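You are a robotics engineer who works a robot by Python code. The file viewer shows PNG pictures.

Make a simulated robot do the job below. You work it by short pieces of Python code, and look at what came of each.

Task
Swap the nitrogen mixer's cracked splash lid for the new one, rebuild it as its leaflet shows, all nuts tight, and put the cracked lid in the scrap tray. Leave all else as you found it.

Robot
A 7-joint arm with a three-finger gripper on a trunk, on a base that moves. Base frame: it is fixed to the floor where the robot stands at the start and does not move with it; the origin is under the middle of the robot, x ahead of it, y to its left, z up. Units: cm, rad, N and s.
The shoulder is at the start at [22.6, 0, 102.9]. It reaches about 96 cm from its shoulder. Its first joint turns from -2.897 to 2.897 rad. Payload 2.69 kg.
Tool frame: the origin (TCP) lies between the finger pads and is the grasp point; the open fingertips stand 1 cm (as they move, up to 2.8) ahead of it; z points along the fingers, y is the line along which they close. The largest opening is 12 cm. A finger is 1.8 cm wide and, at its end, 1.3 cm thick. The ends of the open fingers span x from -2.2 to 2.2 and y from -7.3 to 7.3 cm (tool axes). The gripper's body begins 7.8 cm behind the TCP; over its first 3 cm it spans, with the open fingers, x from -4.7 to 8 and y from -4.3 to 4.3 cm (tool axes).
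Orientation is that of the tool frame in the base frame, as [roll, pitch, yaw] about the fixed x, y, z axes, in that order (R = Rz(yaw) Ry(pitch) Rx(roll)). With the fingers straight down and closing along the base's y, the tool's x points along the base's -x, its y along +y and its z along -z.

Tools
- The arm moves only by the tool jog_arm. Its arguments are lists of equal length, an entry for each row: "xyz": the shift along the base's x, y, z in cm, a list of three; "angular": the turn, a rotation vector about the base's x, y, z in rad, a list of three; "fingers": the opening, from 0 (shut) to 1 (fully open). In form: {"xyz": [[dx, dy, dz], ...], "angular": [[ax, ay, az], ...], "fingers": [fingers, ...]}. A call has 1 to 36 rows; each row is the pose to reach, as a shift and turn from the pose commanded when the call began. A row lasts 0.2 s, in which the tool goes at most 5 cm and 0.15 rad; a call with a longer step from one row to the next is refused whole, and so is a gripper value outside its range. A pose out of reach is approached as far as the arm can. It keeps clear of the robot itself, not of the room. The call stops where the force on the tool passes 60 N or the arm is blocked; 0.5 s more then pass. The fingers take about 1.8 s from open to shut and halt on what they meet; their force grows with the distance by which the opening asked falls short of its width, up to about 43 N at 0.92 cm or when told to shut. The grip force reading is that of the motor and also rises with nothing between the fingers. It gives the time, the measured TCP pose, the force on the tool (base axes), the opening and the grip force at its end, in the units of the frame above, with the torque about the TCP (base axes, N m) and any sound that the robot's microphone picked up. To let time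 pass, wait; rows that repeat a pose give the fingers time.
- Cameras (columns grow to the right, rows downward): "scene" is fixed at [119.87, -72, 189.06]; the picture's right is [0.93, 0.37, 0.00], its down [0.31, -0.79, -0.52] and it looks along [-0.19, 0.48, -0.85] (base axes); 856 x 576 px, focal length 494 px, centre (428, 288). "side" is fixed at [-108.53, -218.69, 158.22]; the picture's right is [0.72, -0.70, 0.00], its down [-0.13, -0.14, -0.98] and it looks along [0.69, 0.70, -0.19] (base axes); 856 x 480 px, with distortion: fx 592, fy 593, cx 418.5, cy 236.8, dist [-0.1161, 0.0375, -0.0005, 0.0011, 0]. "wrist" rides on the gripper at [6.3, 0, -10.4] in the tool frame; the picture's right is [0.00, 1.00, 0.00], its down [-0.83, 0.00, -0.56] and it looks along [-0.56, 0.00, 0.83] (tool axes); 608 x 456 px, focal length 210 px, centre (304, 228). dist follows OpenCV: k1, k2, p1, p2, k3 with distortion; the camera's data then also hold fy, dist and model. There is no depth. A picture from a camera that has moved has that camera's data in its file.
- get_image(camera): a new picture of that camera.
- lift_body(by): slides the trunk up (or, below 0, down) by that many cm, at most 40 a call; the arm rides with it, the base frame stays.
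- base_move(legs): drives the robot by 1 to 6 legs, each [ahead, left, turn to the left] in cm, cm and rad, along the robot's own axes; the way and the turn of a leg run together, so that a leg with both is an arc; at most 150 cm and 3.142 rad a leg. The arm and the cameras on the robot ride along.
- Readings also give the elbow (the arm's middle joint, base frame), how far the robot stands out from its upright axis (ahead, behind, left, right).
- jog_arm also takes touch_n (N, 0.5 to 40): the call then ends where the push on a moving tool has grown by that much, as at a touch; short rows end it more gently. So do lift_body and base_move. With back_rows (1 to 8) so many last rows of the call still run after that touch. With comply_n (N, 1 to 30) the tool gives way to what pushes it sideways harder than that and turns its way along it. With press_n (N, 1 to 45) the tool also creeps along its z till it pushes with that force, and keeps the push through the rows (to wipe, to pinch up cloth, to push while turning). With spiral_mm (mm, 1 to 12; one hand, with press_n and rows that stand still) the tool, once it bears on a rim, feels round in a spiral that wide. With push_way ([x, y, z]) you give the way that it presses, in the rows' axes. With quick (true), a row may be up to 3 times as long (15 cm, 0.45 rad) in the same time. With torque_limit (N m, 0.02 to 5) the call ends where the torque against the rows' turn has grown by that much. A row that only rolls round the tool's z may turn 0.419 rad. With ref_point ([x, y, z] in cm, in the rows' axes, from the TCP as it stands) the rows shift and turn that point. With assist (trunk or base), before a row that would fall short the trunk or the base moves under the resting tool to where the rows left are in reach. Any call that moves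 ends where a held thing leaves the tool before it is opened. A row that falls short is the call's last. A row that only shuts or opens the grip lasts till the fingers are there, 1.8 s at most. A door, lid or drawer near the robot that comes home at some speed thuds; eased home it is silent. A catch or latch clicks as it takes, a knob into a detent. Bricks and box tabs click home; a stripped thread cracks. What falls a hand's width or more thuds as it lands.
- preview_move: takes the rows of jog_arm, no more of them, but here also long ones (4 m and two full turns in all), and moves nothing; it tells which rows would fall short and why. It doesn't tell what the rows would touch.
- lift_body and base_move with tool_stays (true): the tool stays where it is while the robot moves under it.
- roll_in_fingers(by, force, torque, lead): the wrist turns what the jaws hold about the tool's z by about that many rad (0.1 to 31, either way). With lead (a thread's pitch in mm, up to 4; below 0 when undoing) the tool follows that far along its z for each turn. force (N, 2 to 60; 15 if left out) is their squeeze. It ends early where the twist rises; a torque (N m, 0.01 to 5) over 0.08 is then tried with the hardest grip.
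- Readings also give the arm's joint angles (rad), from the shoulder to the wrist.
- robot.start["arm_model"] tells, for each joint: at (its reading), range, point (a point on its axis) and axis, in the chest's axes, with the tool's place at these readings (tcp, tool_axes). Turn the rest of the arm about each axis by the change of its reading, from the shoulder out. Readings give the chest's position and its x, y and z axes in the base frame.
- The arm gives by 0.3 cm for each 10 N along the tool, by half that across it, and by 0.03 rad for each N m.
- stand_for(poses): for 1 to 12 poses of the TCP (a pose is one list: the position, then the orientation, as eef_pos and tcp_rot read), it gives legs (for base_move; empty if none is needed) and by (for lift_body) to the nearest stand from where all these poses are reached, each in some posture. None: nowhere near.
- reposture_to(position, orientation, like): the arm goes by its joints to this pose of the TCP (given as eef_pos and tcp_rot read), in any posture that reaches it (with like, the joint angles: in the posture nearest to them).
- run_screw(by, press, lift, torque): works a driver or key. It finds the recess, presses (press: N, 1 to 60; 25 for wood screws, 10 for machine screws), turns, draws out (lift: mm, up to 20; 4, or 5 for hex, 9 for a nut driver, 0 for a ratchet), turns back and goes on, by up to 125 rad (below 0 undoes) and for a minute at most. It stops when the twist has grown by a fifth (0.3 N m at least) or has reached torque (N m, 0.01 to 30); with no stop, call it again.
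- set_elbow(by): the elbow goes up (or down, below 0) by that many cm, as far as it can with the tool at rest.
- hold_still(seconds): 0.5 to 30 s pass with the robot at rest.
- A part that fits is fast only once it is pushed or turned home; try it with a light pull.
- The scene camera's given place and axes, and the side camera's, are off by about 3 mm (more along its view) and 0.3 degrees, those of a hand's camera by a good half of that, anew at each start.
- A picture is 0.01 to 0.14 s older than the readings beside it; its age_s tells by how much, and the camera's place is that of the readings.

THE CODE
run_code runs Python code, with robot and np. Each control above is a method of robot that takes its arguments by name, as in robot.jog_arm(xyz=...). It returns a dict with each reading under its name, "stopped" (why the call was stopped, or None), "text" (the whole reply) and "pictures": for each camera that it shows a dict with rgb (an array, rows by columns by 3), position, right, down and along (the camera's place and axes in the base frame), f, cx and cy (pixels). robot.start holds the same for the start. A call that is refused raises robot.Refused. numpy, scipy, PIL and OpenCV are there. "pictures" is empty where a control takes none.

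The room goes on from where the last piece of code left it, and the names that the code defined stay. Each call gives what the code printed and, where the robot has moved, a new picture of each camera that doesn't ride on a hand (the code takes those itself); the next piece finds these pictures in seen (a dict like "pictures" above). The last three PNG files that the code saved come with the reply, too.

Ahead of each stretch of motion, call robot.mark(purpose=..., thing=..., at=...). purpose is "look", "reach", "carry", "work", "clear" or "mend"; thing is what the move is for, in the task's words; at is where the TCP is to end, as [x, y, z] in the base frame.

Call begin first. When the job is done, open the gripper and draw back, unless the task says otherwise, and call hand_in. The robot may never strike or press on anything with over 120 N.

Request:
begin()

```text
The code runs in /workdir/runs/start0.
time: 0.0
eef_pos: [47.14, 19.95, 107.95]
tcp_rot: [-3.141, 0.0, 3.14]
wrist_force: [0.5, -0.5, 0.5]
torque: [-0.01, -0.05, -0.01]
width: 12.0
gripper_force: 0.1
joint angles: [-1.831, 1.902, 0.901, 2.077, -2.225, -1.934, -0.487]
elbow: [16.56, 32.95, 116.77]
trunk travel left (down, up): [-60.6, 0.8]
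robot x, y, heading: [0.61, 0.06, -0.001]
stands out: [52.0, 30.6, 40.5, 30.6]
chest position: [12.66, -0.05, 102.92]
chest axes: [[1.0, 0.0, 0.0], [0.0, 1.0, 0.0], [0.0, 0.0, 1.0]]
at 0 s; pictures: scene, side
```

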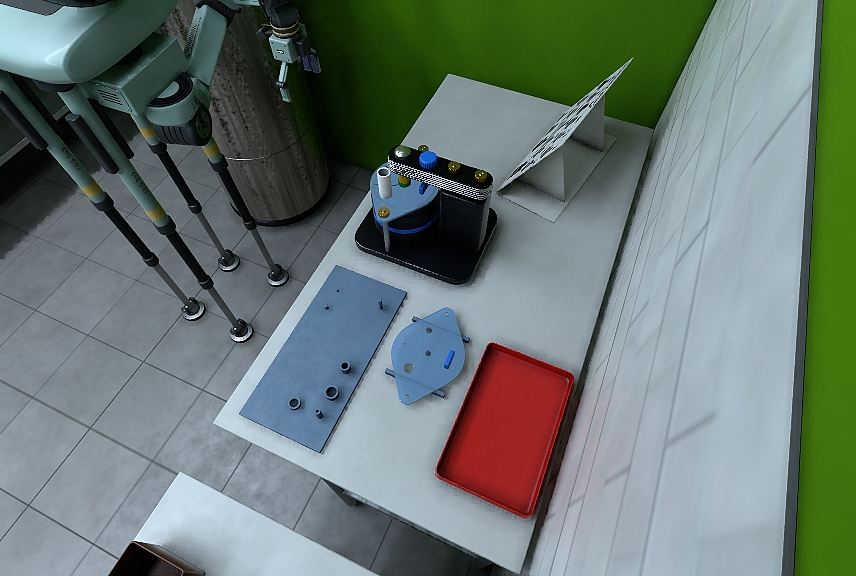

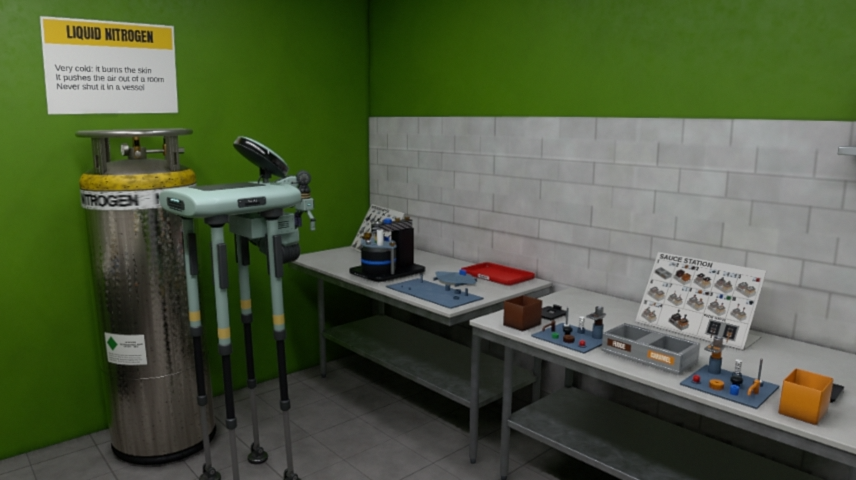

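```python
from PIL import Image
import cv2, json
print(robot.start.keys())
print(robot.start['arm_model'])
P=robot.start['pictures']
for k,v in P.items(): print(k,{a:b for a,b in v.items() if a!='rgb'})
def crop(pic,x0,y0,x1,y1,s,name):
    im=Image.fromarray(pic['rgb']).crop((x0,y0,x1,y1)); im=im.resize((int((x1-x0)*s),int((y1-y0)*s)),Image.LANCZOS); im.save(name)
crop(P['scene'],335,120,535,300,6,'a.png')
crop(P['scene'],230,250,500,470,5,'b.png')
r=robot.get_image(camera='wrist')
print(r.keys())
w=r['pictures']['wrist']
print({a:b for a,b in w.items() if a!='rgb'})
crop(w,0,0,608,456,2,'c.png')
```

```text
dict_keys(['stopped', 'text', 'time', 'eef_pos', 'tcp_rot', 'wrist_force', 'torque', 'width', 'gripper_force', 'joint angles', 'elbow', 'trunk travel left (down, up)', 'robot x, y, heading', 'stands out', 'chest position', 'chest axes', 'pictures', 'arm_model'])
{'at': [-1.8312, 1.90258, 0.90111, 2.07781, -2.22617, -1.93348, -0.48764], 'range': [[-2.86234, 2.86234], [-1.15192, 2.16421], [-2.56563, 2.56563], [0.03491, 2.56563], [-2.86234, 2.86234], [-2.00713, 2.00713], [-3.00197, 3.00197]], 'point': [[10.0, 0.0, 10.0], [10.0, 0.0, 0.0], [7.37, 9.87, 3.52], [4.09, 32.91, 13.8], [14.25, 30.7, 19.89], [34.47, 19.98, 28.58], [34.47, 19.98, 21.58]], 'axis': [[0.0, 0.0, -1.0], [0.9663, 0.2574, 0.0], [-0.2434, 0.9136, 0.3257], [0.534, 0.4066, -0.7413], [0.826, -0.4379, 0.3549], [-0.4684, -0.8835, 0.0001], [0.0001, -0.0001, -1.0]], 'slides': [False, False, False, False, False, False, False], 'tcp': [34.47, 19.97, 5.04], 'tool_axes': [[-1.0, -0.0002, -0.0001], [-0.0002, 1.0, -0.0001], [0.0001, -0.0001, -1.0]]}
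scene {'position': array([119.87, -72.  , 189.06]), 'right': array([0.9299, 0.3679, 0.    ]), 'down': array([ 0.3143, -0.7946, -0.5195]), 'along': array([-0.1911,  0.4831, -0.8545]), 'f': 494.3, 'cx': 428.0, 'cy': 288.0, 'age_s': 0.105}
wrist {'position': array([ 40.63,  19.93, 118.34]), 'right': array([-5.e-03,  1.e+00, -5.e-04]), 'down': array([0.8311, 0.0045, 0.5561]), 'along': array([ 0.5561,  0.0022, -0.8311]), 'f': 209.6, 'cx': 304.0, 'cy': 228.0, 'age_s': 0.109}
side {'position': array([-108.53, -218.69,  158.22]), 'right': array([ 0.7155, -0.6987,  0.    ]), 'down': array([-0.1345, -0.1377, -0.9813]), 'along': array([ 0.6856,  0.7021, -0.1925]), 'f': 592.0, 'cx': 418.5, 'cy': 236.8, 'fy': 593.0, 'dist': array([-0.1161,  0.0375, -0.0005,  0.0011,  0.    ]), 'model': 'radial', 'age_s': 0.104}
dict_keys(['stopped', 'text', 'taken', 'pictures'])
{'position': array([ 40.63,  19.93, 118.34]), 'right': array([-5.e-03,  1.e+00, -5.e-04]), 'down': array([0.8311, 0.0045, 0.5561]), 'along': array([ 0.5561,  0.0022, -0.8311]), 'f': 209.6, 'cx': 304.0, 'cy': 228.0, 'age_s': 0.109}
at 0 s; pictures: a.png, b.png, c.png
```

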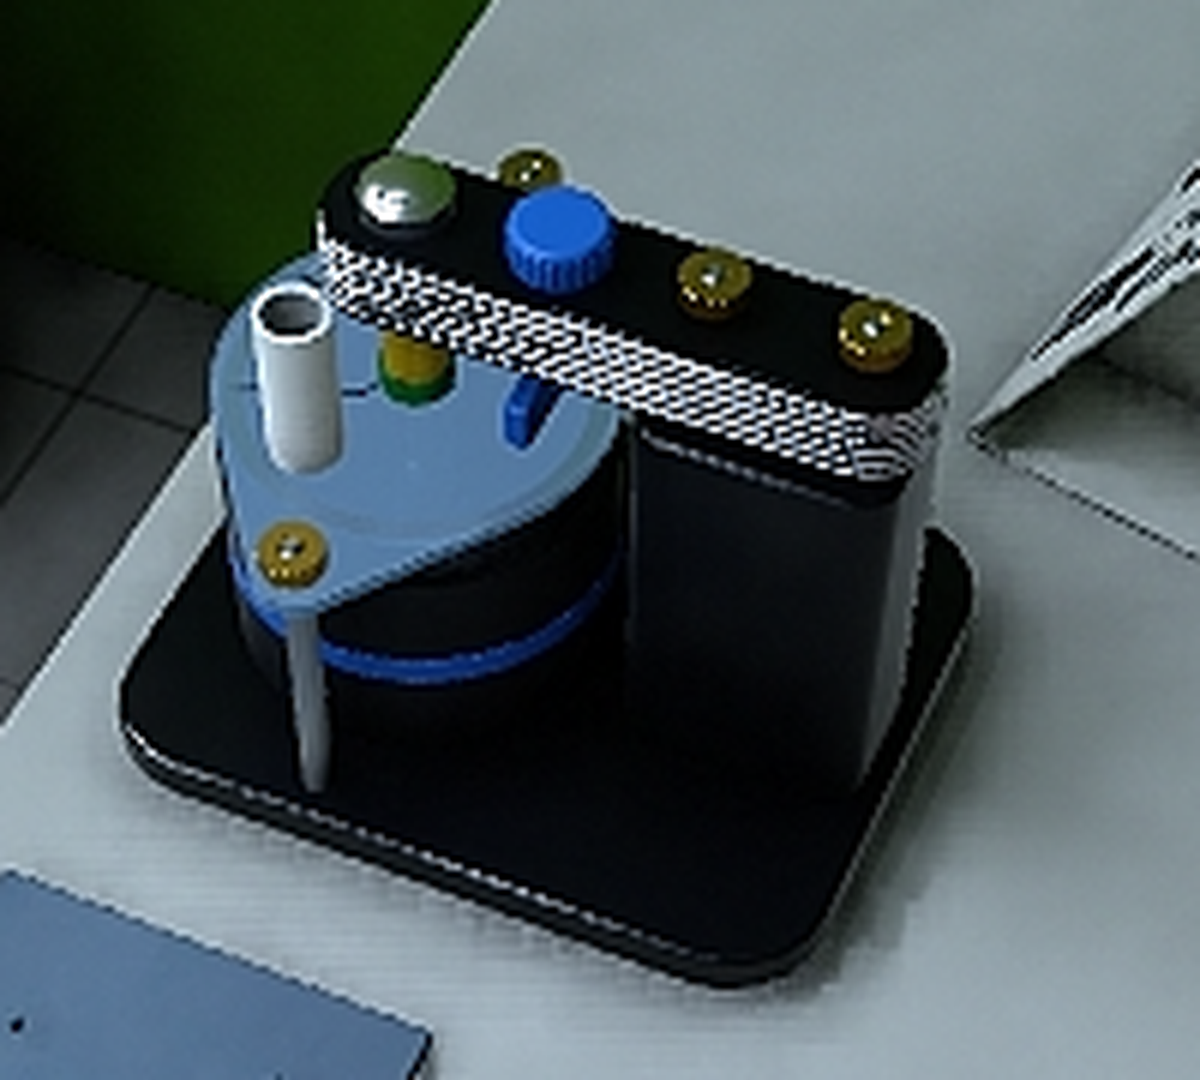

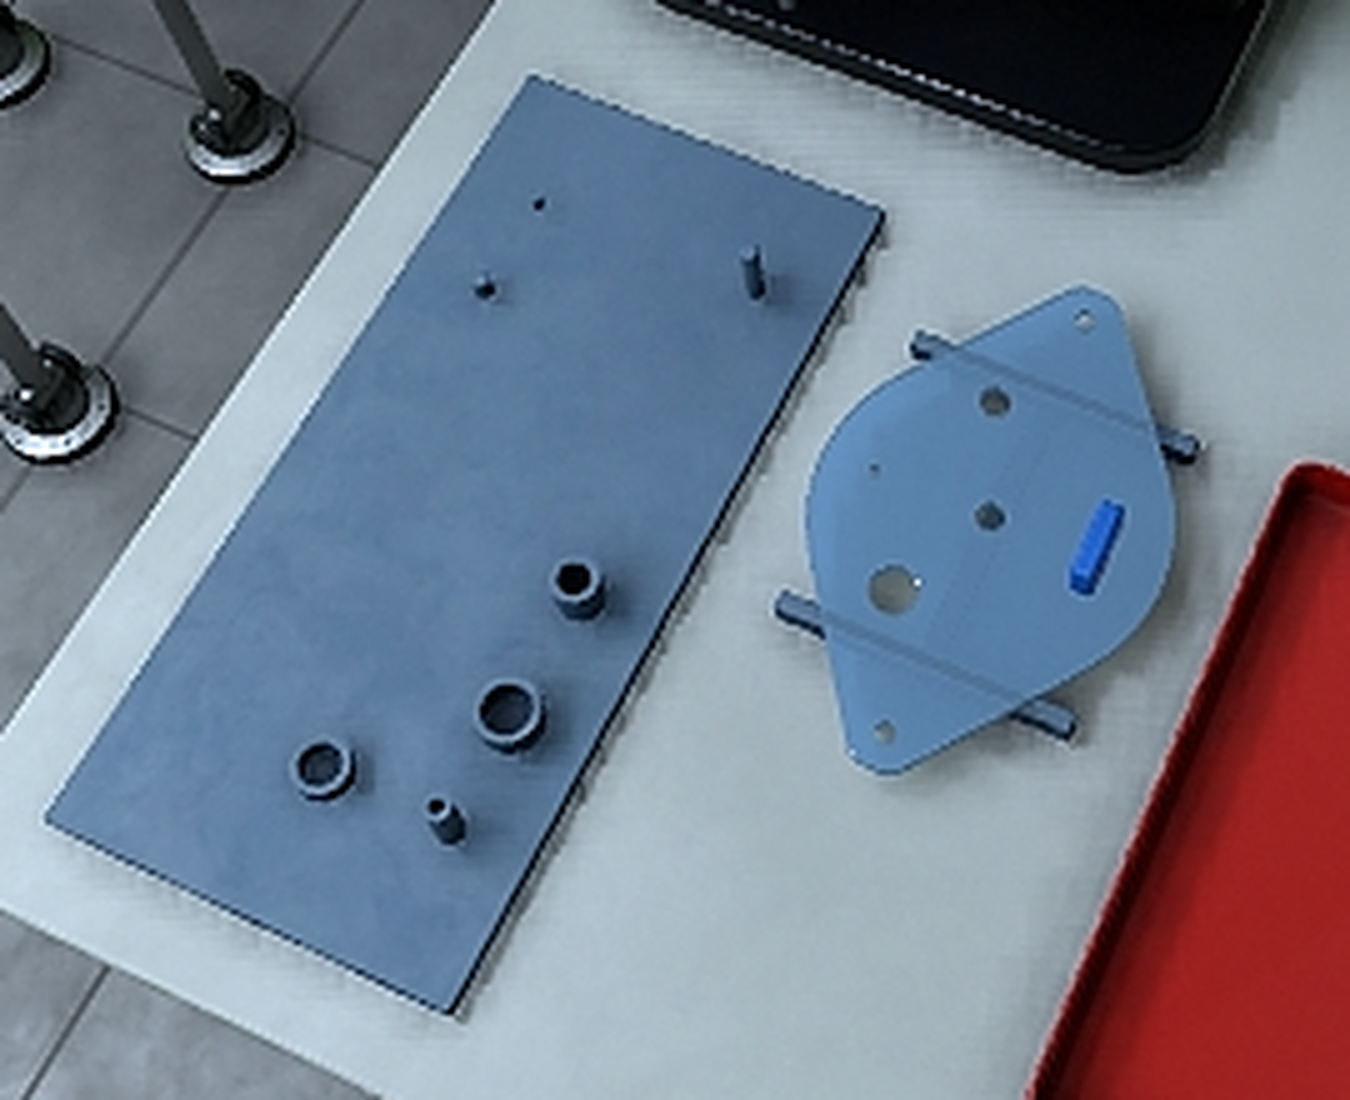

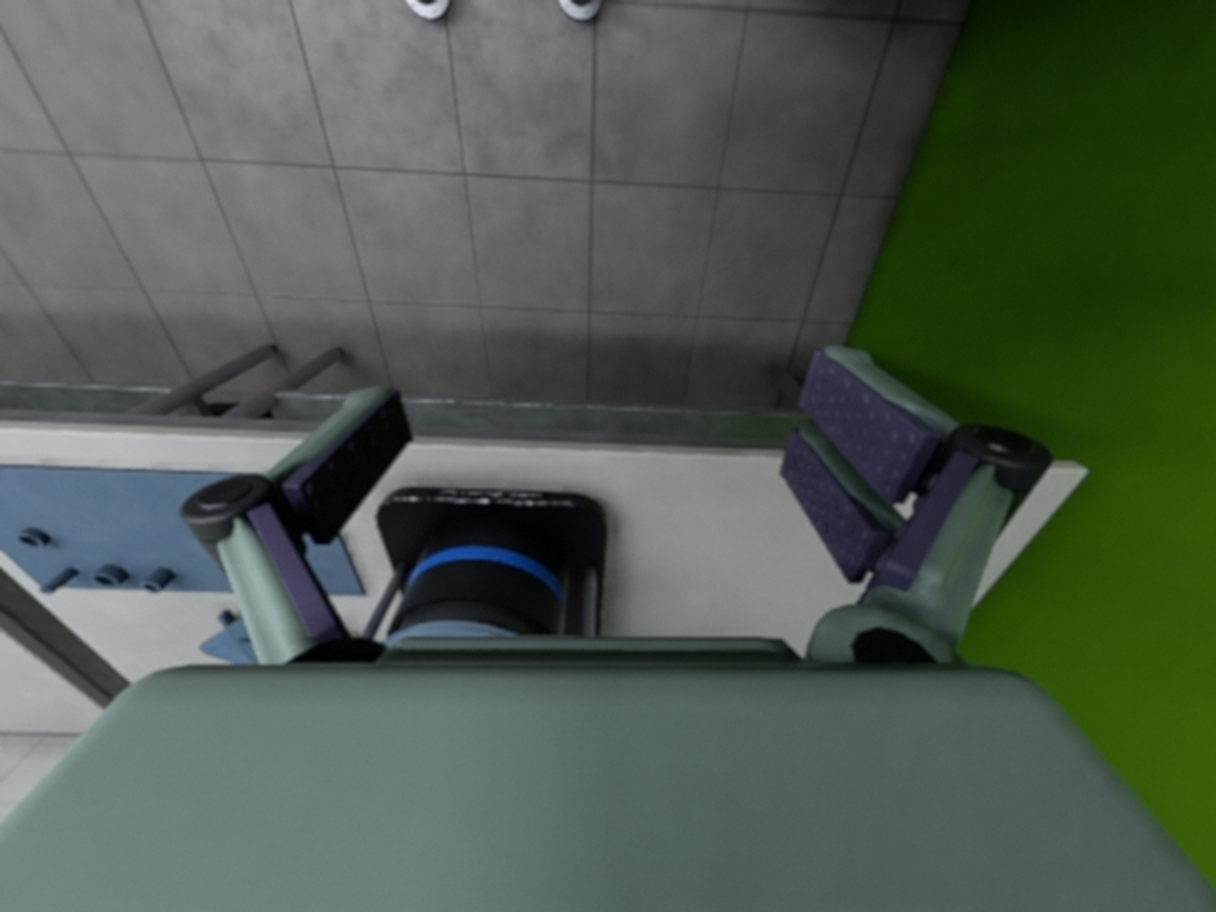

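```python
from scipy.spatial.transform import Rotation as Rot
def ray(pic,u,v):
    f=pic['f']; fy=pic.get('fy',f)
    x=(u-pic['cx'])/f; y=(v-pic['cy'])/fy
    if 'dist' in pic:
        K=np.array([[f,0,pic['cx']],[0,fy,pic['cy']],[0,0,1.]])
        x,y=cv2.undistortPoints(np.array([[[u,v]]],float),K,np.array(pic['dist'],float))[0,0]
    d=np.array(pic['along'])+x*np.array(pic['right'])+y*np.array(pic['down'])
    return np.array(pic['position'],float),d/np.linalg.norm(d)
def onz(pic,u,v,z):
    o,d=ray(pic,u,v); return o+d*(z-o[2])/d[2]
def tri(*obs):
    A=np.zeros((3,3));b=np.zeros(3);rs=[]
    for pic,u,v in obs:
        o,d=ray(pic,u,v); M=np.eye(3)-np.outer(d,d); A+=M;b+=M@o; rs.append((o,M))
    p=np.linalg.solve(A,b)
    return p,[round(float(np.linalg.norm(M@(p-o))),2) for o,M in rs]
def proj(pic,p):
    q=np.array(p,float)-pic['position']
    x=q@pic['right']/(q@pic['along']); y=q@pic['down']/(q@pic['along'])
    if 'dist' in pic:
        k1,k2,p1,p2,k3=pic['dist']; r2=x*x+y*y; s=1+k1*r2+k2*r2*r2+k3*r2**3
        x,y=x*s+2*p1*x*y+p2*(r2+2*x*x), y*s+p1*(r2+2*y*y)+2*p2*x*y
    return np.array([pic['cx']+pic['f']*x,pic['cy']+pic.get('fy',pic['f'])*y])
np.set_printoptions(precision=2,suppress=True,linewidth=150)
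S0=P['scene'];D0=P['side'];W0=w
crop(D0,280,190,560,330,5,'a.png')
crop(S0,480,40,660,240,6,'b.png')
crop(D0,600,240,800,400,6,'c.png')
print(tri((S0,214,423),(D0,447,318)))
print(tri((S0,448,74),(W0,543,233)))
print(tri((S0,239,414),(D0,449,307.5)))
print(tri((S0,336,265),(D0,386,286)))
```

```text
(array([ 63.19, -59.96,  78.12]), [0.18, 0.18])
(array([68.81, 76.45, 77.96]), [0.08, 0.08])
(array([ 68.39, -56.39,  80.61]), [0.3, 0.3])
(array([ 70.53, -13.17,  80.95]), [0.03, 0.03])
at 0 s; pictures: a.png, b.png, c.png
```

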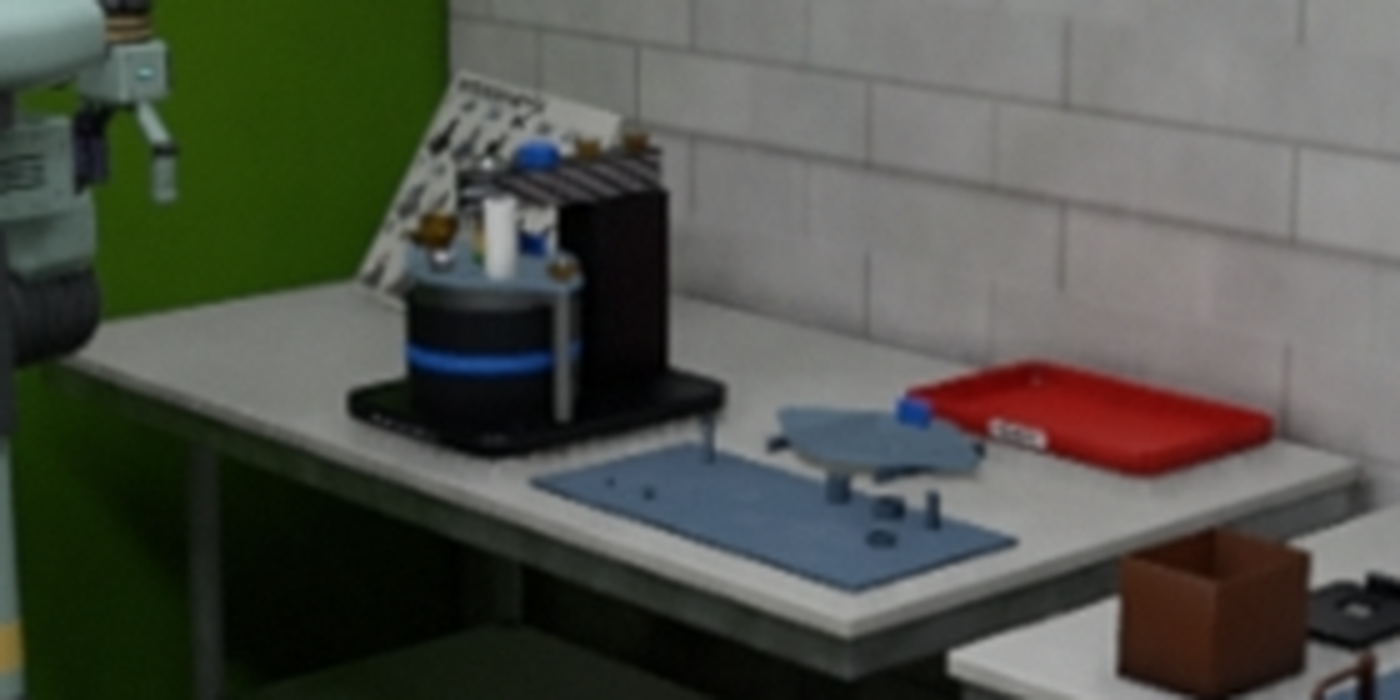

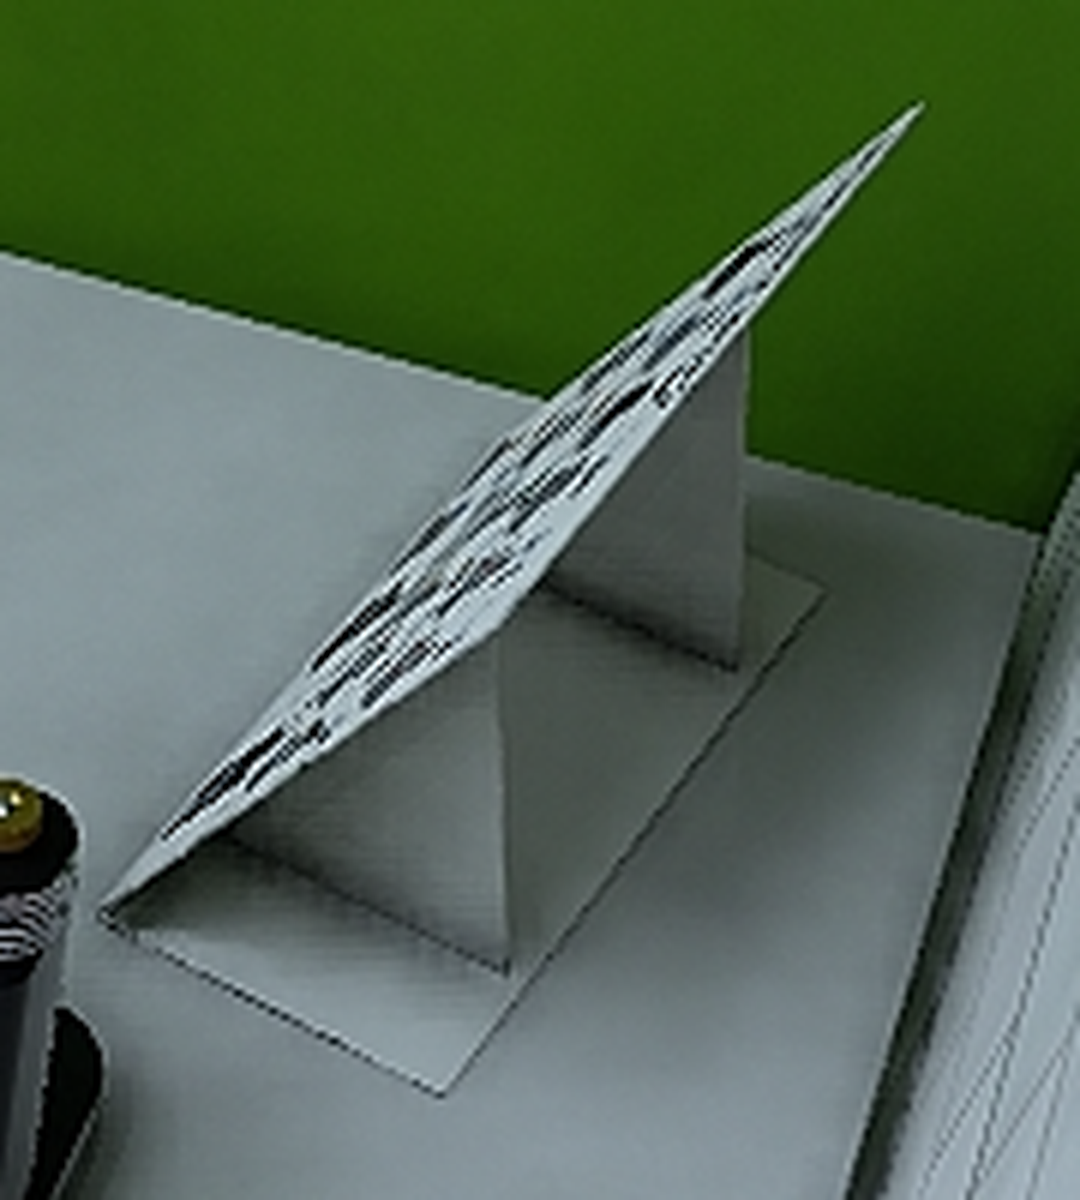

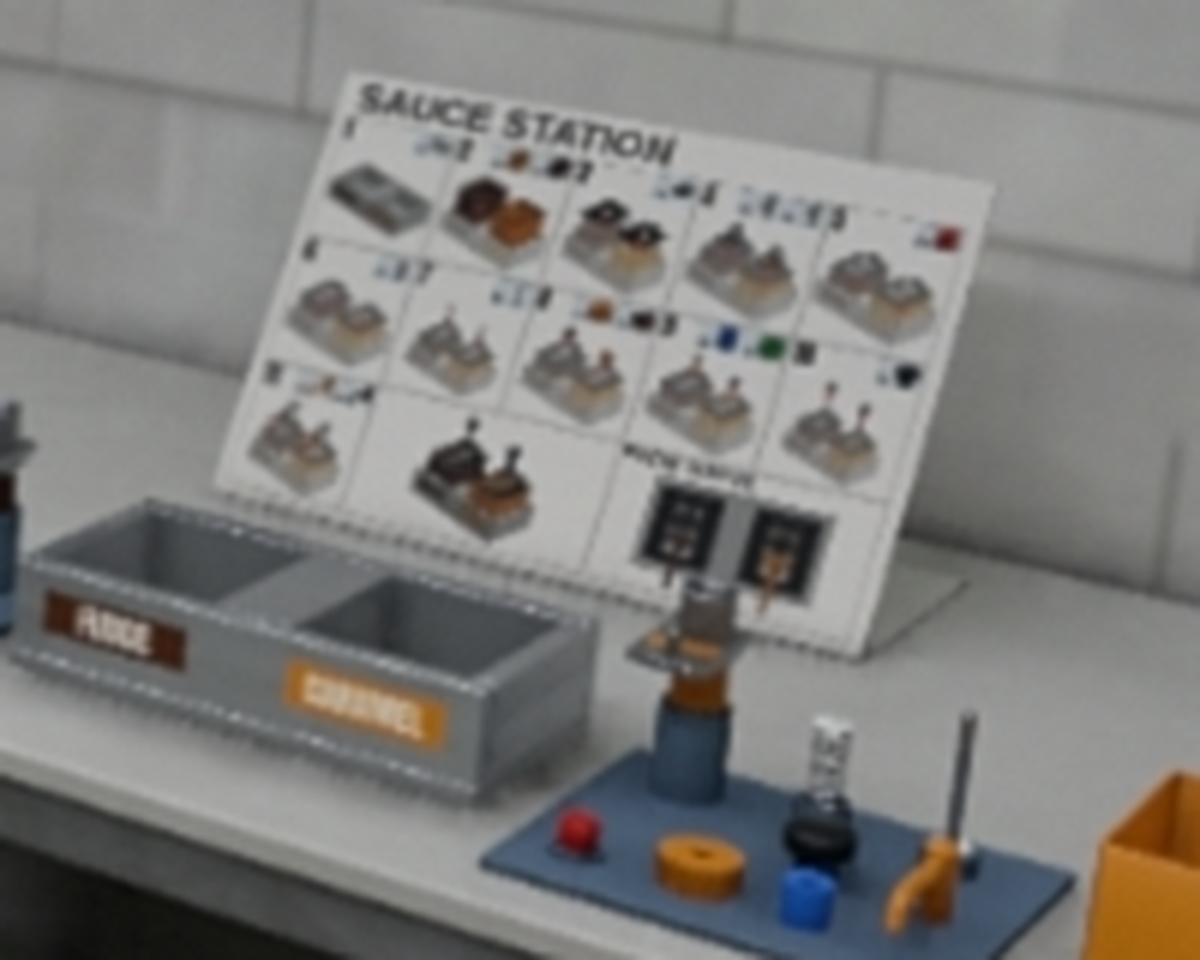

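```python
print('leaf top left',tri((S0,633.5,57),(D0,280+460/5,190+72/5)))
print('leaf top right',tri((S0,563,145.5),(D0,280+620/5,190+114/5)))
print('leaf bot right',onz(S0,496.5,192,78), 'bot left',onz(D0,280+357/5,190+282/5,78))
def A(x,y): return (S0,335+x/6,120+y/6)
def Dd(x,y): return (D0,280+x/5,190+y/5)
print('blue',tri(A(560,225),Dd(538,147)))
print('nutA',tri(A(713,275),Dd(587,145)))
print('nutB',tri(A(875,325),Dd(636,138)))
print('silver',tri(A(405,190),Dd(488,162)))
print('tube',tri(A(293,313),Dd(500,198)))
print('nutC',tri(A(292,548),Dd(564,264)))
print('nutD',onz(S0,335+530/6,120+172/6,96))
for n,(u,v) in dict(b1=(120,700),b2=(740,985),b3=(975,570)).items(): print(n,onz(*A(u,v),80))
def B(x,y): return (S0,230+x/5,250+y/5)
for n,(u,v) in dict(m1=(533,75),m2=(885,212),m3=(452,1015),m4=(47,820),p1=(540,205),p2=(486,292),p3=(757,292),c1=(582,600),c2=(513,725),c3=(325,775),c4=(450,830)).items(): print(n,onz(*B(u,v),78.5))
for n,(u,v) in dict(h1=(1085,320),h2=(885,732),h3=(990,517),h4=(995,402),h5=(895,588),h6=(875,468),tab=(1098,545)).items(): print(n,onz(*B(u,v),80))
for n,(u,v) in dict(t1=(490,342),t2=(575,374),t3=(533,518),t4=(435,473)).items(): print(n,onz(S0,u,v,80))
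print(onz(S0,655,129,78),onz(S0,520,573,78))
```

```text
leaf top left (array([126.37,  63.33, 106.95]), [0.07, 0.07])
leaf top right (array([116.48,  23.09, 106.99]), [0.33, 0.33])
leaf bot right [101.7   29.45  78.  ] bot left [123.24  81.22  78.  ]
blue (array([ 89.03,   6.06, 108.52]), [0.19, 0.19])
nutA (array([ 95.36,   5.8 , 108.18]), [0.02, 0.02])
nutB (array([101.9 ,   5.42, 108.27]), [0.11, 0.11])
silver (array([ 82.5 ,   6.33, 107.73]), [0.16, 0.16])
tube (array([ 79.78,   1.28, 105.01]), [0.24, 0.24])
nutC (array([82.23, -5.26, 99.06]), [0.07, 0.07])
nutD [81.96 20.47 96.  ]
b1 [70.68 -2.35 80.  ]
b2 [102.37  -6.36  80.  ]
b3 [104.9   19.45  80.  ]
m1 [ 69.58 -11.81  78.5 ]
m2 [ 90.55 -12.75  78.5 ]
m3 [ 88.83 -57.18  78.5 ]
m4 [ 67.69 -56.3   78.5 ]
p1 [ 73.66 -18.98  78.5 ]
p2 [ 73.45 -24.63  78.5 ]
p3 [ 86.32 -19.54  78.5 ]
c1 [ 85.5  -37.85  78.5 ]
c2 [ 85.28 -44.55  78.5 ]
c3 [ 78.37 -49.83  78.5 ]
c4 [ 84.89 -49.98  78.5 ]
h1 [102.7  -15.67  80.  ]
h2 [101.66 -38.98  80.  ]
h3 [102.21 -27.35  80.  ]
h4 [100.19 -21.58  80.  ]
h5 [ 99.38 -32.36  80.  ]
h6 [ 96.1  -27.01  80.  ]
tab [107.51 -26.8   80.  ]
t1 [115.07 -19.05  80.  ]
t2 [136.04 -19.57  80.  ]
t3 [135.06 -52.95  80.  ]
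t4 [113.6  -52.15  80.  ]
[141.66  74.65  78.  ] [135.58 -63.01  78.  ]
at 0 s; pictures: none, as the robot has not moved
```

```python
R0=np.diag([-1.,1,-1])
def Rz(a): return Rot.from_rotvec([0,0,a]).as_matrix()
def Ry(a): return Rot.from_rotvec([0,a,0]).as_matrix()
def Rx(a): return Rot.from_rotvec([a,0,0]).as_matrix()
def eul(R): return Rot.from_matrix(R).as_euler('xyz').tolist()
def Rm(e): return Rot.from_euler('xyz',e).as_matrix()
def pose(p,R): return list(map(float,p))+eul(R)
ps=[pose([102,5,108],R0),pose([95,6,118],R0),pose([82.5,6,125],R0),pose([73,-19,80],R0),pose([85,-50,95],R0),pose([107.5,-27,82],R0),pose([82,18,99],R0)]
print(robot.stand_for(poses=ps))
print(robot.stand_for(poses=ps+[pose([120,-36,83],R0)]))
print(robot.stand_for(poses=[pose([130,-36,83],R0)]))
crop(D0,130,110,350,480,3,'a.png')
```

```text
{'stopped': None, 'text': 'legs: None\nby: None', 'legs': None, 'by': None, 'pictures': {}}
{'stopped': None, 'text': 'legs: None\nby: None', 'legs': None, 'by': None, 'pictures': {}}
{'stopped': None, 'text': 'legs: [[52.5, -7.5, 0.0]]\nby: 0.0', 'legs': [[52.5, -7.5, 0.0]], 'by': 0.0, 'pictures': {}}
at 0 s; pictures: scene, side, a.png
```

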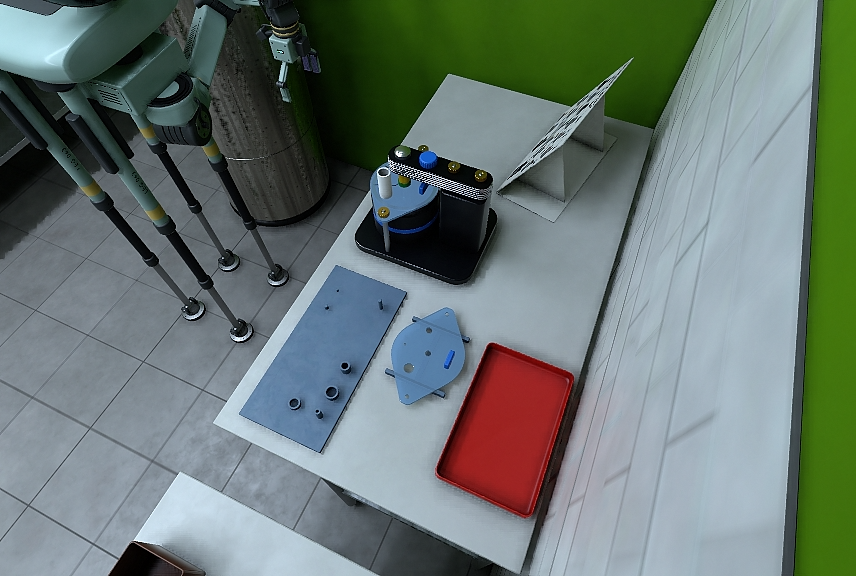

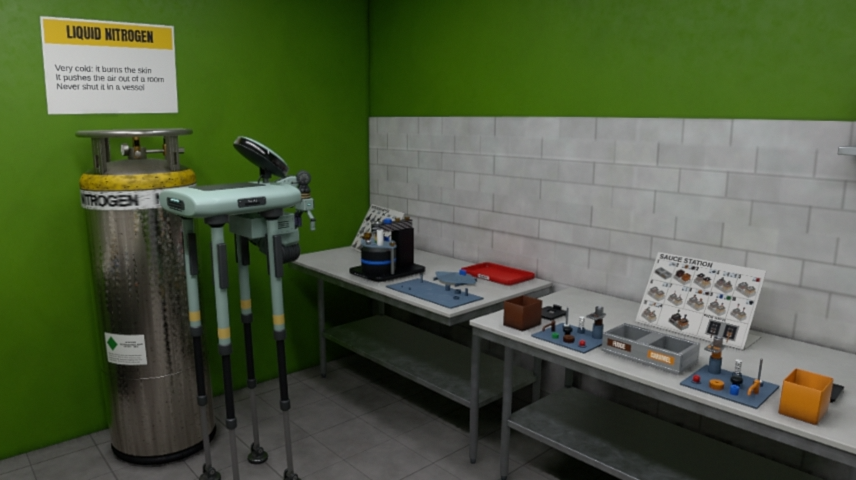

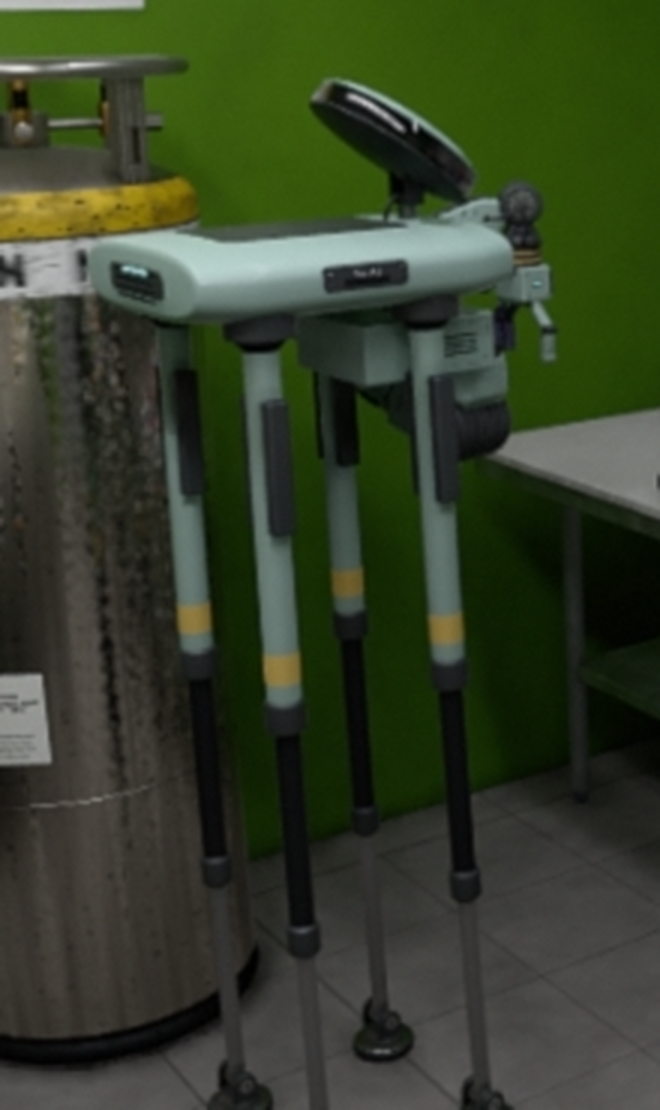

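```python
AM=robot.start['arm_model']
q0=np.array(AM['at']);QR=np.array(AM['range']);PT=np.array(AM['point']);AX=np.array(AM['axis']);AX/=np.linalg.norm(AX,axis=1)[:,None]
TA=np.array(AM['tool_axes']).T
def fk(q,full=False):
    R=np.eye(3);t=np.zeros(3);pts=[];axs=[]
    for i in range(7):
        pts.append(R@PT[i]+t);axs.append(R@AX[i])
        Ri=Rot.from_rotvec(AX[i]*(q[i]-q0[i])).as_matrix()
        t=t+R@(PT[i]-Ri@PT[i]);R=R@Ri
    p=R@np.array(AM['tcp'])+t
    if full: return p,R@TA,np.array(pts),np.array(axs)
    return p,R@TA
def ik(p,R,qi,it=150):
    q=np.array(qi,float)
    for k in range(it):
        pp,RR,pts,axs=fk(q,True)
        e=np.r_[(p-pp)/30,Rot.from_matrix(R@RR.T).as_rotvec()]
        if np.linalg.norm(e)<1e-4: break
        J=np.vstack([np.cross(axs,pp-pts).T/30,axs.T])
        act=np.ones(7,bool)
        for _ in range(3):
            Jm=J*act
            dq=Jm.T@np.linalg.solve(Jm@Jm.T+1e-3*np.eye(6),e)
            bad=((q<=QR[:,0]+1e-6)&(dq<0))|((q>=QR[:,1]-1e-6)&(dq>0))
            if not bad.any(): break
            act&=~bad
        dq*=min(1,0.3/max(np.abs(dq).max(),1e-9))
        q=np.clip(q+dq,QR[:,0],QR[:,1])
    return q,np.linalg.norm(e)
for z in (80,100,108,112,115,118,121,124):
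    s=''
    for d in range(20,76,4):
        q,e=ik(np.array([10+d,0,z-102.9]),R0,q0)
        s+=f' {d}' if e<2e-3 else ' --'
    print(z,s)
for p in ([102,5,108],[95,6,114],[95,6,118],[82.5,6,118],[82.5,6,121],[82.5,6,125],[73,-19,80],[85,-50,95],[107.5,-27,82]):
    print(p,robot.stand_for(poses=[pose(p,R0)])['text'].replace('\n',' '))
```

```text
80  -- -- 28 32 36 40 44 48 52 56 60 64 68 72
100  20 24 28 32 36 40 44 48 52 56 60 64 68 --
108  20 24 28 32 36 40 44 48 52 56 60 64 -- --
112  20 24 28 32 36 40 44 48 52 56 60 64 -- --
115  20 24 28 32 36 40 44 48 52 56 60 -- -- --
118  20 24 28 32 36 40 -- -- -- -- -- -- -- --
121  -- -- -- -- -- -- -- -- -- -- -- -- -- --
124  -- -- -- -- -- -- -- -- -- -- -- -- -- --
[102, 5, 108] legs: [[30.0, 0.0, 0.0]] by: 0.0
[95, 6, 114] legs: [[30.0, 0.0, 0.0]] by: 0.0
[95, 6, 118] legs: [[30.0, 0.0, 0.0]] by: 0.0
[82.5, 6, 118] legs: [[22.5, 0.0, 0.0]] by: 0.0
[82.5, 6, 121] legs: None by: None
[82.5, 6, 125] legs: None by: None
[73, -19, 80] legs: [] by: 0.0
[85, -50, 95] legs: [[22.5, -15.0, 0.0]] by: 0.0
[107.5, -27, 82] legs: [[30.0, -15.0, 0.0]] by: 0.0
at 0 s; pictures: scene, side
```

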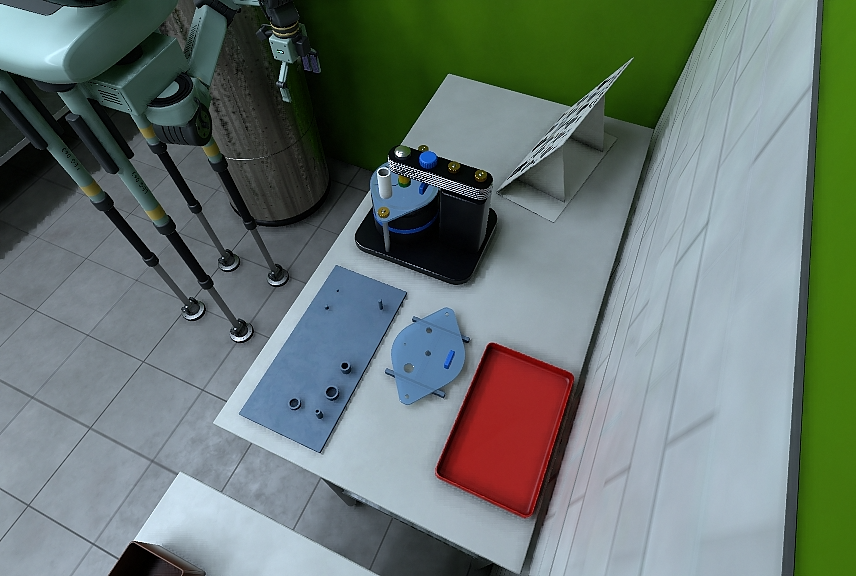

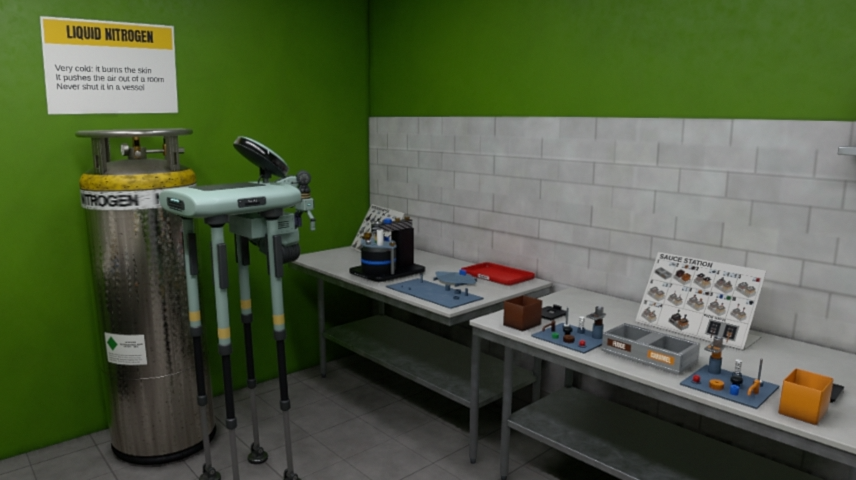

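```python
ST={}
def upd(r,show=True):
    ST['r']=r; ST['p']=np.array(r['eef_pos'],float); ST['R']=Rm(r['tcp_rot']); ST['q']=np.array(r['joint angles']); ST['w']=r['width']
    if show: print(r['text'])
    return r
PICS={}
def snap(name,s=2,save='w.png',cam='wrist'):
    w=robot.get_image(camera=cam)['pictures'][cam]; w['tcp']=ST['p'].copy(); w['R']=ST['R'].copy(); PICS[name]=w
    if save: crop(w,0,0,608,340,s,save)
    return w
robot.mark(purpose='reach',thing='nitrogen mixer',at=[72,18,108])
r=upd(robot.base_move(legs=[[25,-2,0]]))
w=snap('m0',2.5)
```

```text
time: 2.1
eef_pos: [71.96, 18.01, 107.98]
tcp_rot: [-3.141, 0.0, 3.14]
wrist_force: [0.9, 0.0, -0.5]
torque: [0.01, -0.02, 0.01]
width: 12.0
gripper_force: 0.1
joint angles: [-1.831, 1.902, 0.901, 2.077, -2.225, -1.934, -0.487]
elbow: [41.6, 30.79, 116.84]
trunk travel left (down, up): [-60.6, 0.8]
robot x, y, heading: [24.59, -1.91, 0.001]
stands out: [52.0, 30.6, 40.5, 30.6]
chest position: [37.37, -1.99, 102.78]
chest axes: [[1.0, 0.0, -0.0002], [0.0, 1.0, 0.0], [0.0002, 0.0, 1.0]]
at 2 s; pictures: scene, side, w.png
```

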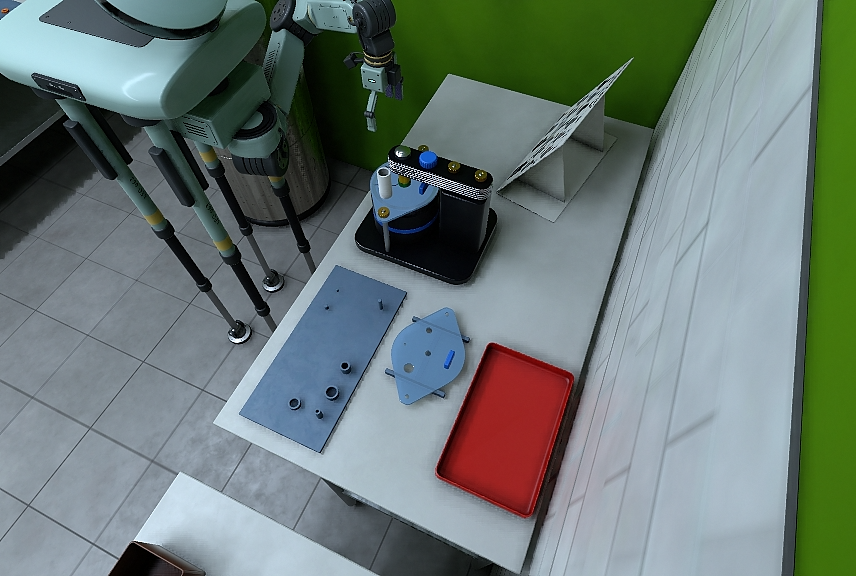

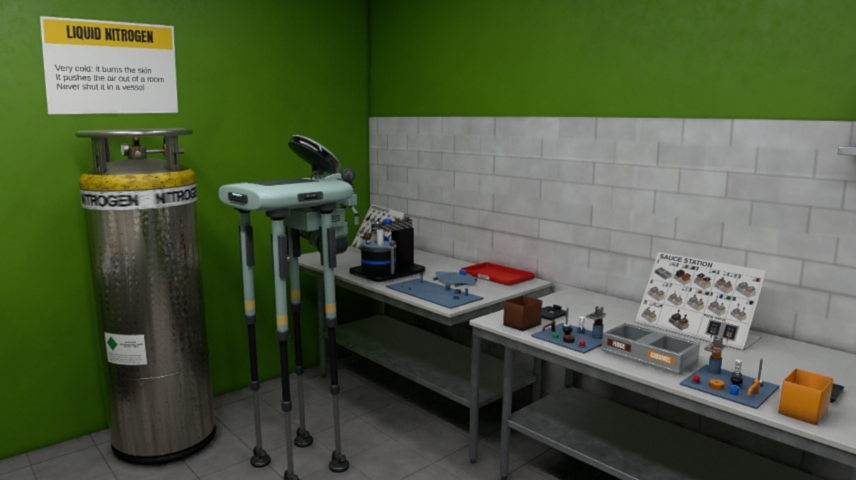

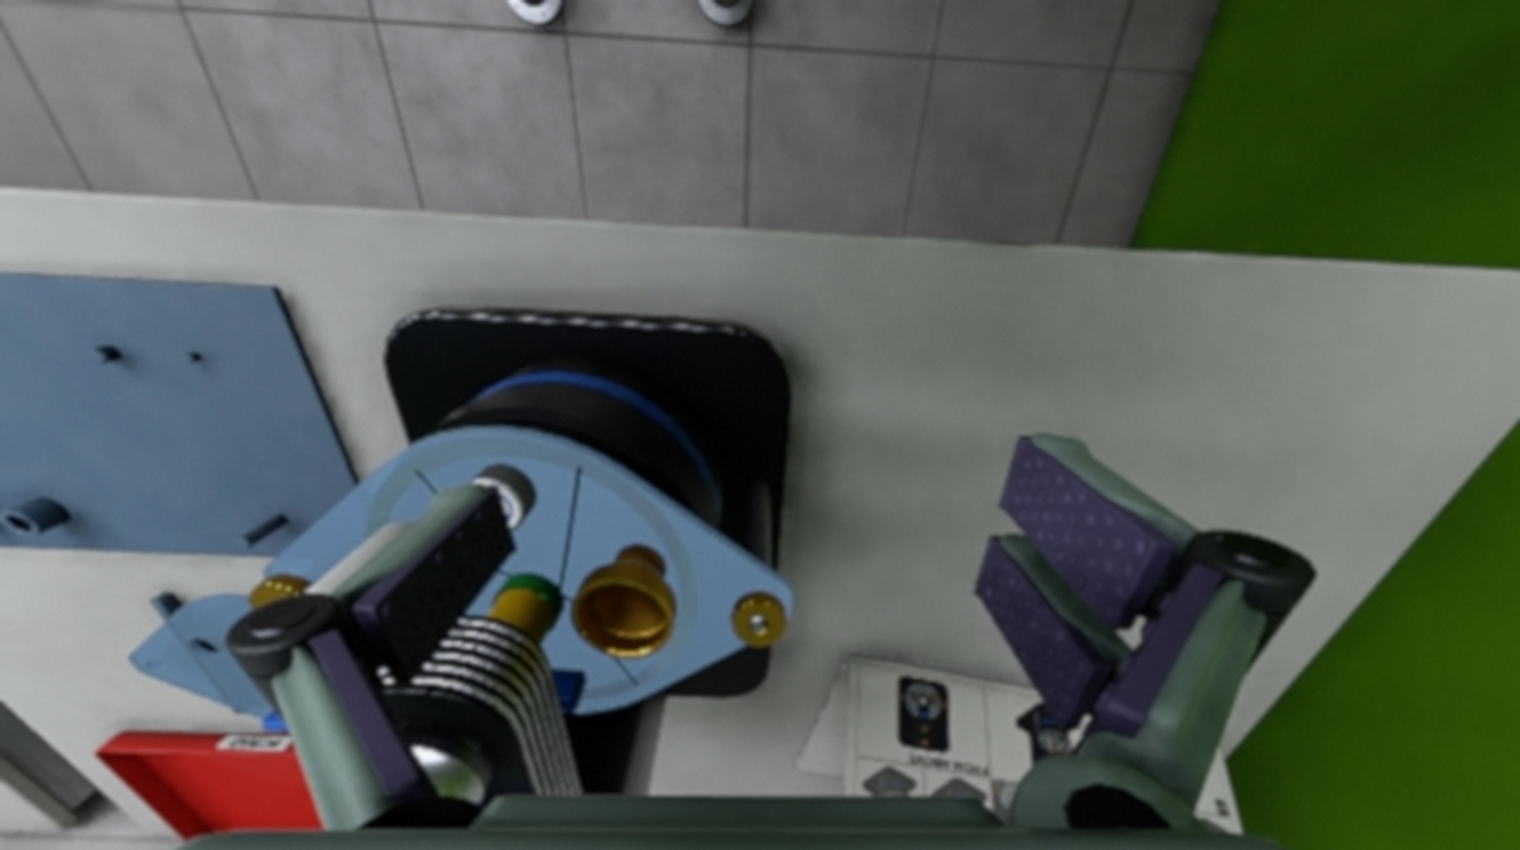

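```python
from scipy.spatial.transform import Slerp
CMD={'p':ST['p'].copy(),'R':ST['R'].copy(),'f':1.0}
def plan(wps,v=4.0,wv=0.12,rad=4.0,acc=1.6,p0=None,R0_=None,f0=None):
    """wps: list of (p,R or None,f or None) -> smooth absolute rows"""
    p=[np.array(CMD['p'] if p0 is None else p0,float)];R=[CMD['R'] if R0_ is None else R0_];F=[CMD['f'] if f0 is None else f0]
    for wp in wps:
        wp=tuple(wp)+(None,)*(3-len(wp))
        p.append(np.array(wp[0],float));R.append(R[-1] if wp[1] is None else wp[1]);F.append(F[-1] if wp[2] is None else wp[2])
    n=len(p)-1
    L=[max(np.linalg.norm(p[i+1]-p[i]),np.linalg.norm(Rot.from_matrix(R[i+1]@R[i].T).as_rotvec())*v/wv,abs(F[i+1]-F[i])*9*v*0.6,1e-3) for i in range(n)]
    cs=np.r_[0,np.cumsum(L)]
    sl=Slerp(cs,Rot.from_matrix(np.array(R)))
    def lin(s): return np.array([np.interp(s,cs,[a[k] for a in p]) for k in range(3)])
    def pos(s):
        for i in range(1,n):
            r=min(rad,L[i-1]*0.5,L[i]*0.5)
            if abs(s-cs[i])<r:
                t=(s-cs[i]+r)/(2*r); return (1-t)**2*lin(cs[i]-r)+2*t*(1-t)*p[i]+t*t*lin(cs[i]+r)
        return lin(s)
    T=cs[-1]; a=acc*v/4
    if T>v*v/a: tt=T/v+v/a; vm=v
    else: tt=2*np.sqrt(T/a); vm=a*tt/2
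    N=max(1,int(np.ceil(tt-0.2)));rows=[]
    for k in range(1,N+1):
        t=tt*k/N; ta=vm/a
        s=0.5*a*t*t if t<ta else (T-0.5*a*(tt-t)**2 if t>tt-ta else 0.5*a*ta*ta+vm*(t-ta))
        s=min(max(s,0),T)
        rows.append((pos(s),sl(s).as_matrix(),float(np.interp(s,cs,F))))
    return rows
def args(rows):
    return dict(xyz=[(p-CMD['p']).tolist() for p,R,f in rows],angular=[Rot.from_matrix(R@CMD['R'].T).as_rotvec().tolist() for p,R,f in rows],fingers=[float(np.clip(f,0,1)) for p,R,f in rows])
def prev(rows):
    if len(rows)>36: rows=[rows[i] for i in np.linspace(0,len(rows)-1,36).astype(int)]
    print(len(rows),robot.preview_move(**args(rows))['text'])
def brief(r):
    print('t',r['time'],'p',r['eef_pos'],'rot',np.round(Rot.from_matrix(ST['R']@R0.T).as_rotvec(),3).tolist(),'F',r['wrist_force'],'T',r['torque'],'w',r['width'],'g',r['gripper_force'],'stop',r['stopped'])
    known=('time','eef_pos','tcp_rot','wrist_force','torque:','width','gripper_force','joint angles','elbow','trunk travel','robot x','stands out','chest')
    for l in r['text'].split('\n'):
        if not l.startswith(known): print('   ',l)
    print('    q',r['joint angles'],'elbow',r['elbow'])
def run(rows,**kw):
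    while rows:
        part,rows=rows[:36],rows[36:]
        r=upd(robot.jog_arm(**args(part),**kw),False)
        CMD['f']=part[-1][2]
        if r['stopped'] or 'press_n' in kw or 'comply_n' in kw or np.linalg.norm(ST['p']-part[-1][0])>1.0:
            CMD['p']=ST['p'].copy();CMD['R']=ST['R'].copy(); break
        CMD['p']=part[-1][0].copy();CMD['R']=part[-1][1].copy()
    brief(r); return r
def go(wps,v=4.0,wv=0.12,rad=4.0,**kw): return run(plan(wps,v,wv,rad),**kw)
def mark(purpose,thing,at): robot.mark(purpose=purpose,thing=thing,at=[round(float(a),1) for a in at])
LB=np.array([106.4,47,78.5]);LV=np.array([0.455,-0.11,0.883]);LN=np.array([-0.857,0.21,0.47]);LU=np.array([-0.238,-0.971,0])
def leafpose(u,v,d,ang,yaw=-0.15):
    R=Rz(yaw)@Ry(-np.radians(ang))@R0
    C=LB+u*LU+v*LV+d*LN
    return C-R@np.array([6.3,0,-10.4]),R
L1=leafpose(3,14,21,36);L2=leafpose(3,17,21,54);L3=leafpose(3,20,21,72)
print(L1[0],L2[0],L3[0])
rows=plan([([80,33,108],Rz(-0.05)@Ry(-0.25)@R0),L1],rad=10)
prev(rows)
prev(plan([([80,33,108],Rz(-0.05)@Ry(-0.25)@R0),L1,L2,L3],rad=10))
```

```text
[105.14  45.28  96.02] [107.4   44.82 102.36] [108.49  44.53 108.81]
15 every row is in reach
20 every row is in reach
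at 2 s; pictures: scene, side
```

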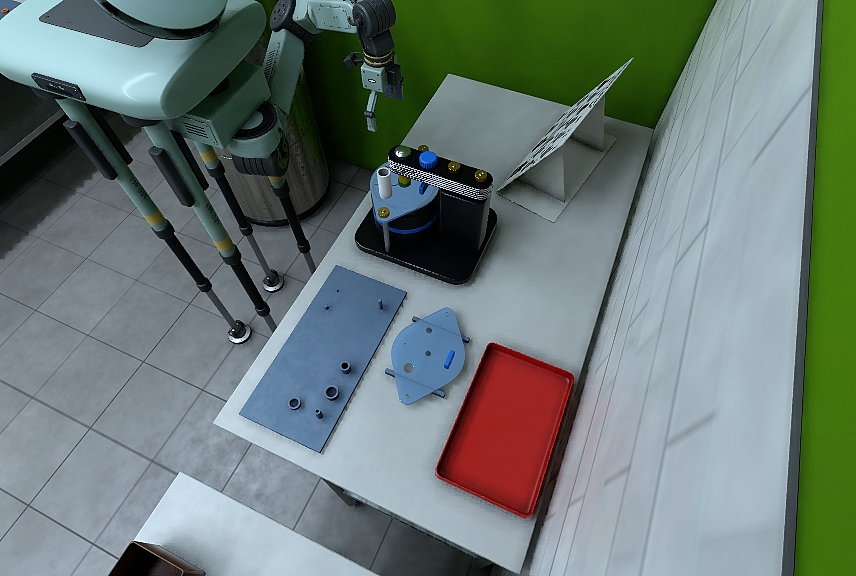

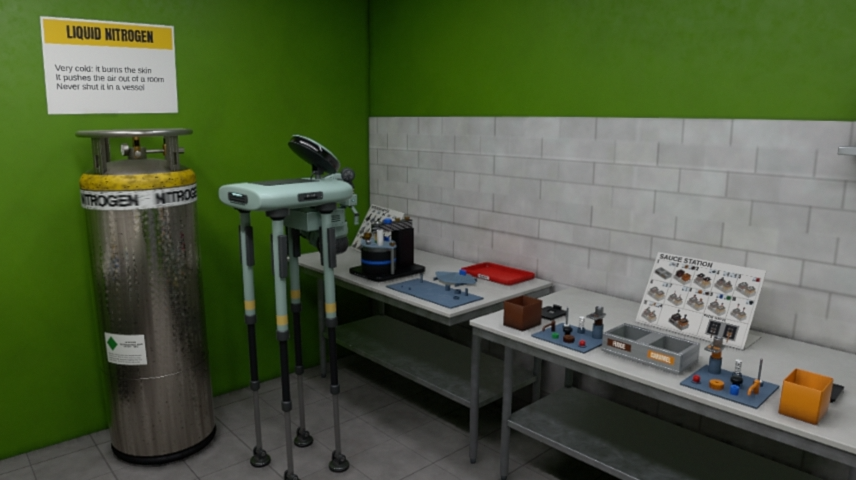

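```python
mark('look','leaflet',L1[0])
run(rows)
w=snap('L1',save=None)
Image.fromarray(w['rgb'][:340][::-1,::-1]).resize((1520,850),Image.LANCZOS).save('w.png')
```

```text
t 5.5 p [104.96, 45.16, 95.74] rot [-0.046, -0.625, -0.144] F [0.0, 0.1, 0.9] T [0.02, 0.01, 0.04] w 12.0 g 0.1 stop None
    joints allow a turn about the tool's z of: [2.443, -3.491]
    q [-1.295, 1.587, 1.199, 0.962, -1.663, -1.333, 0.499] elbow [60.9, 31.62, 105.04]
at 5 s; pictures: scene, side, w.png
```

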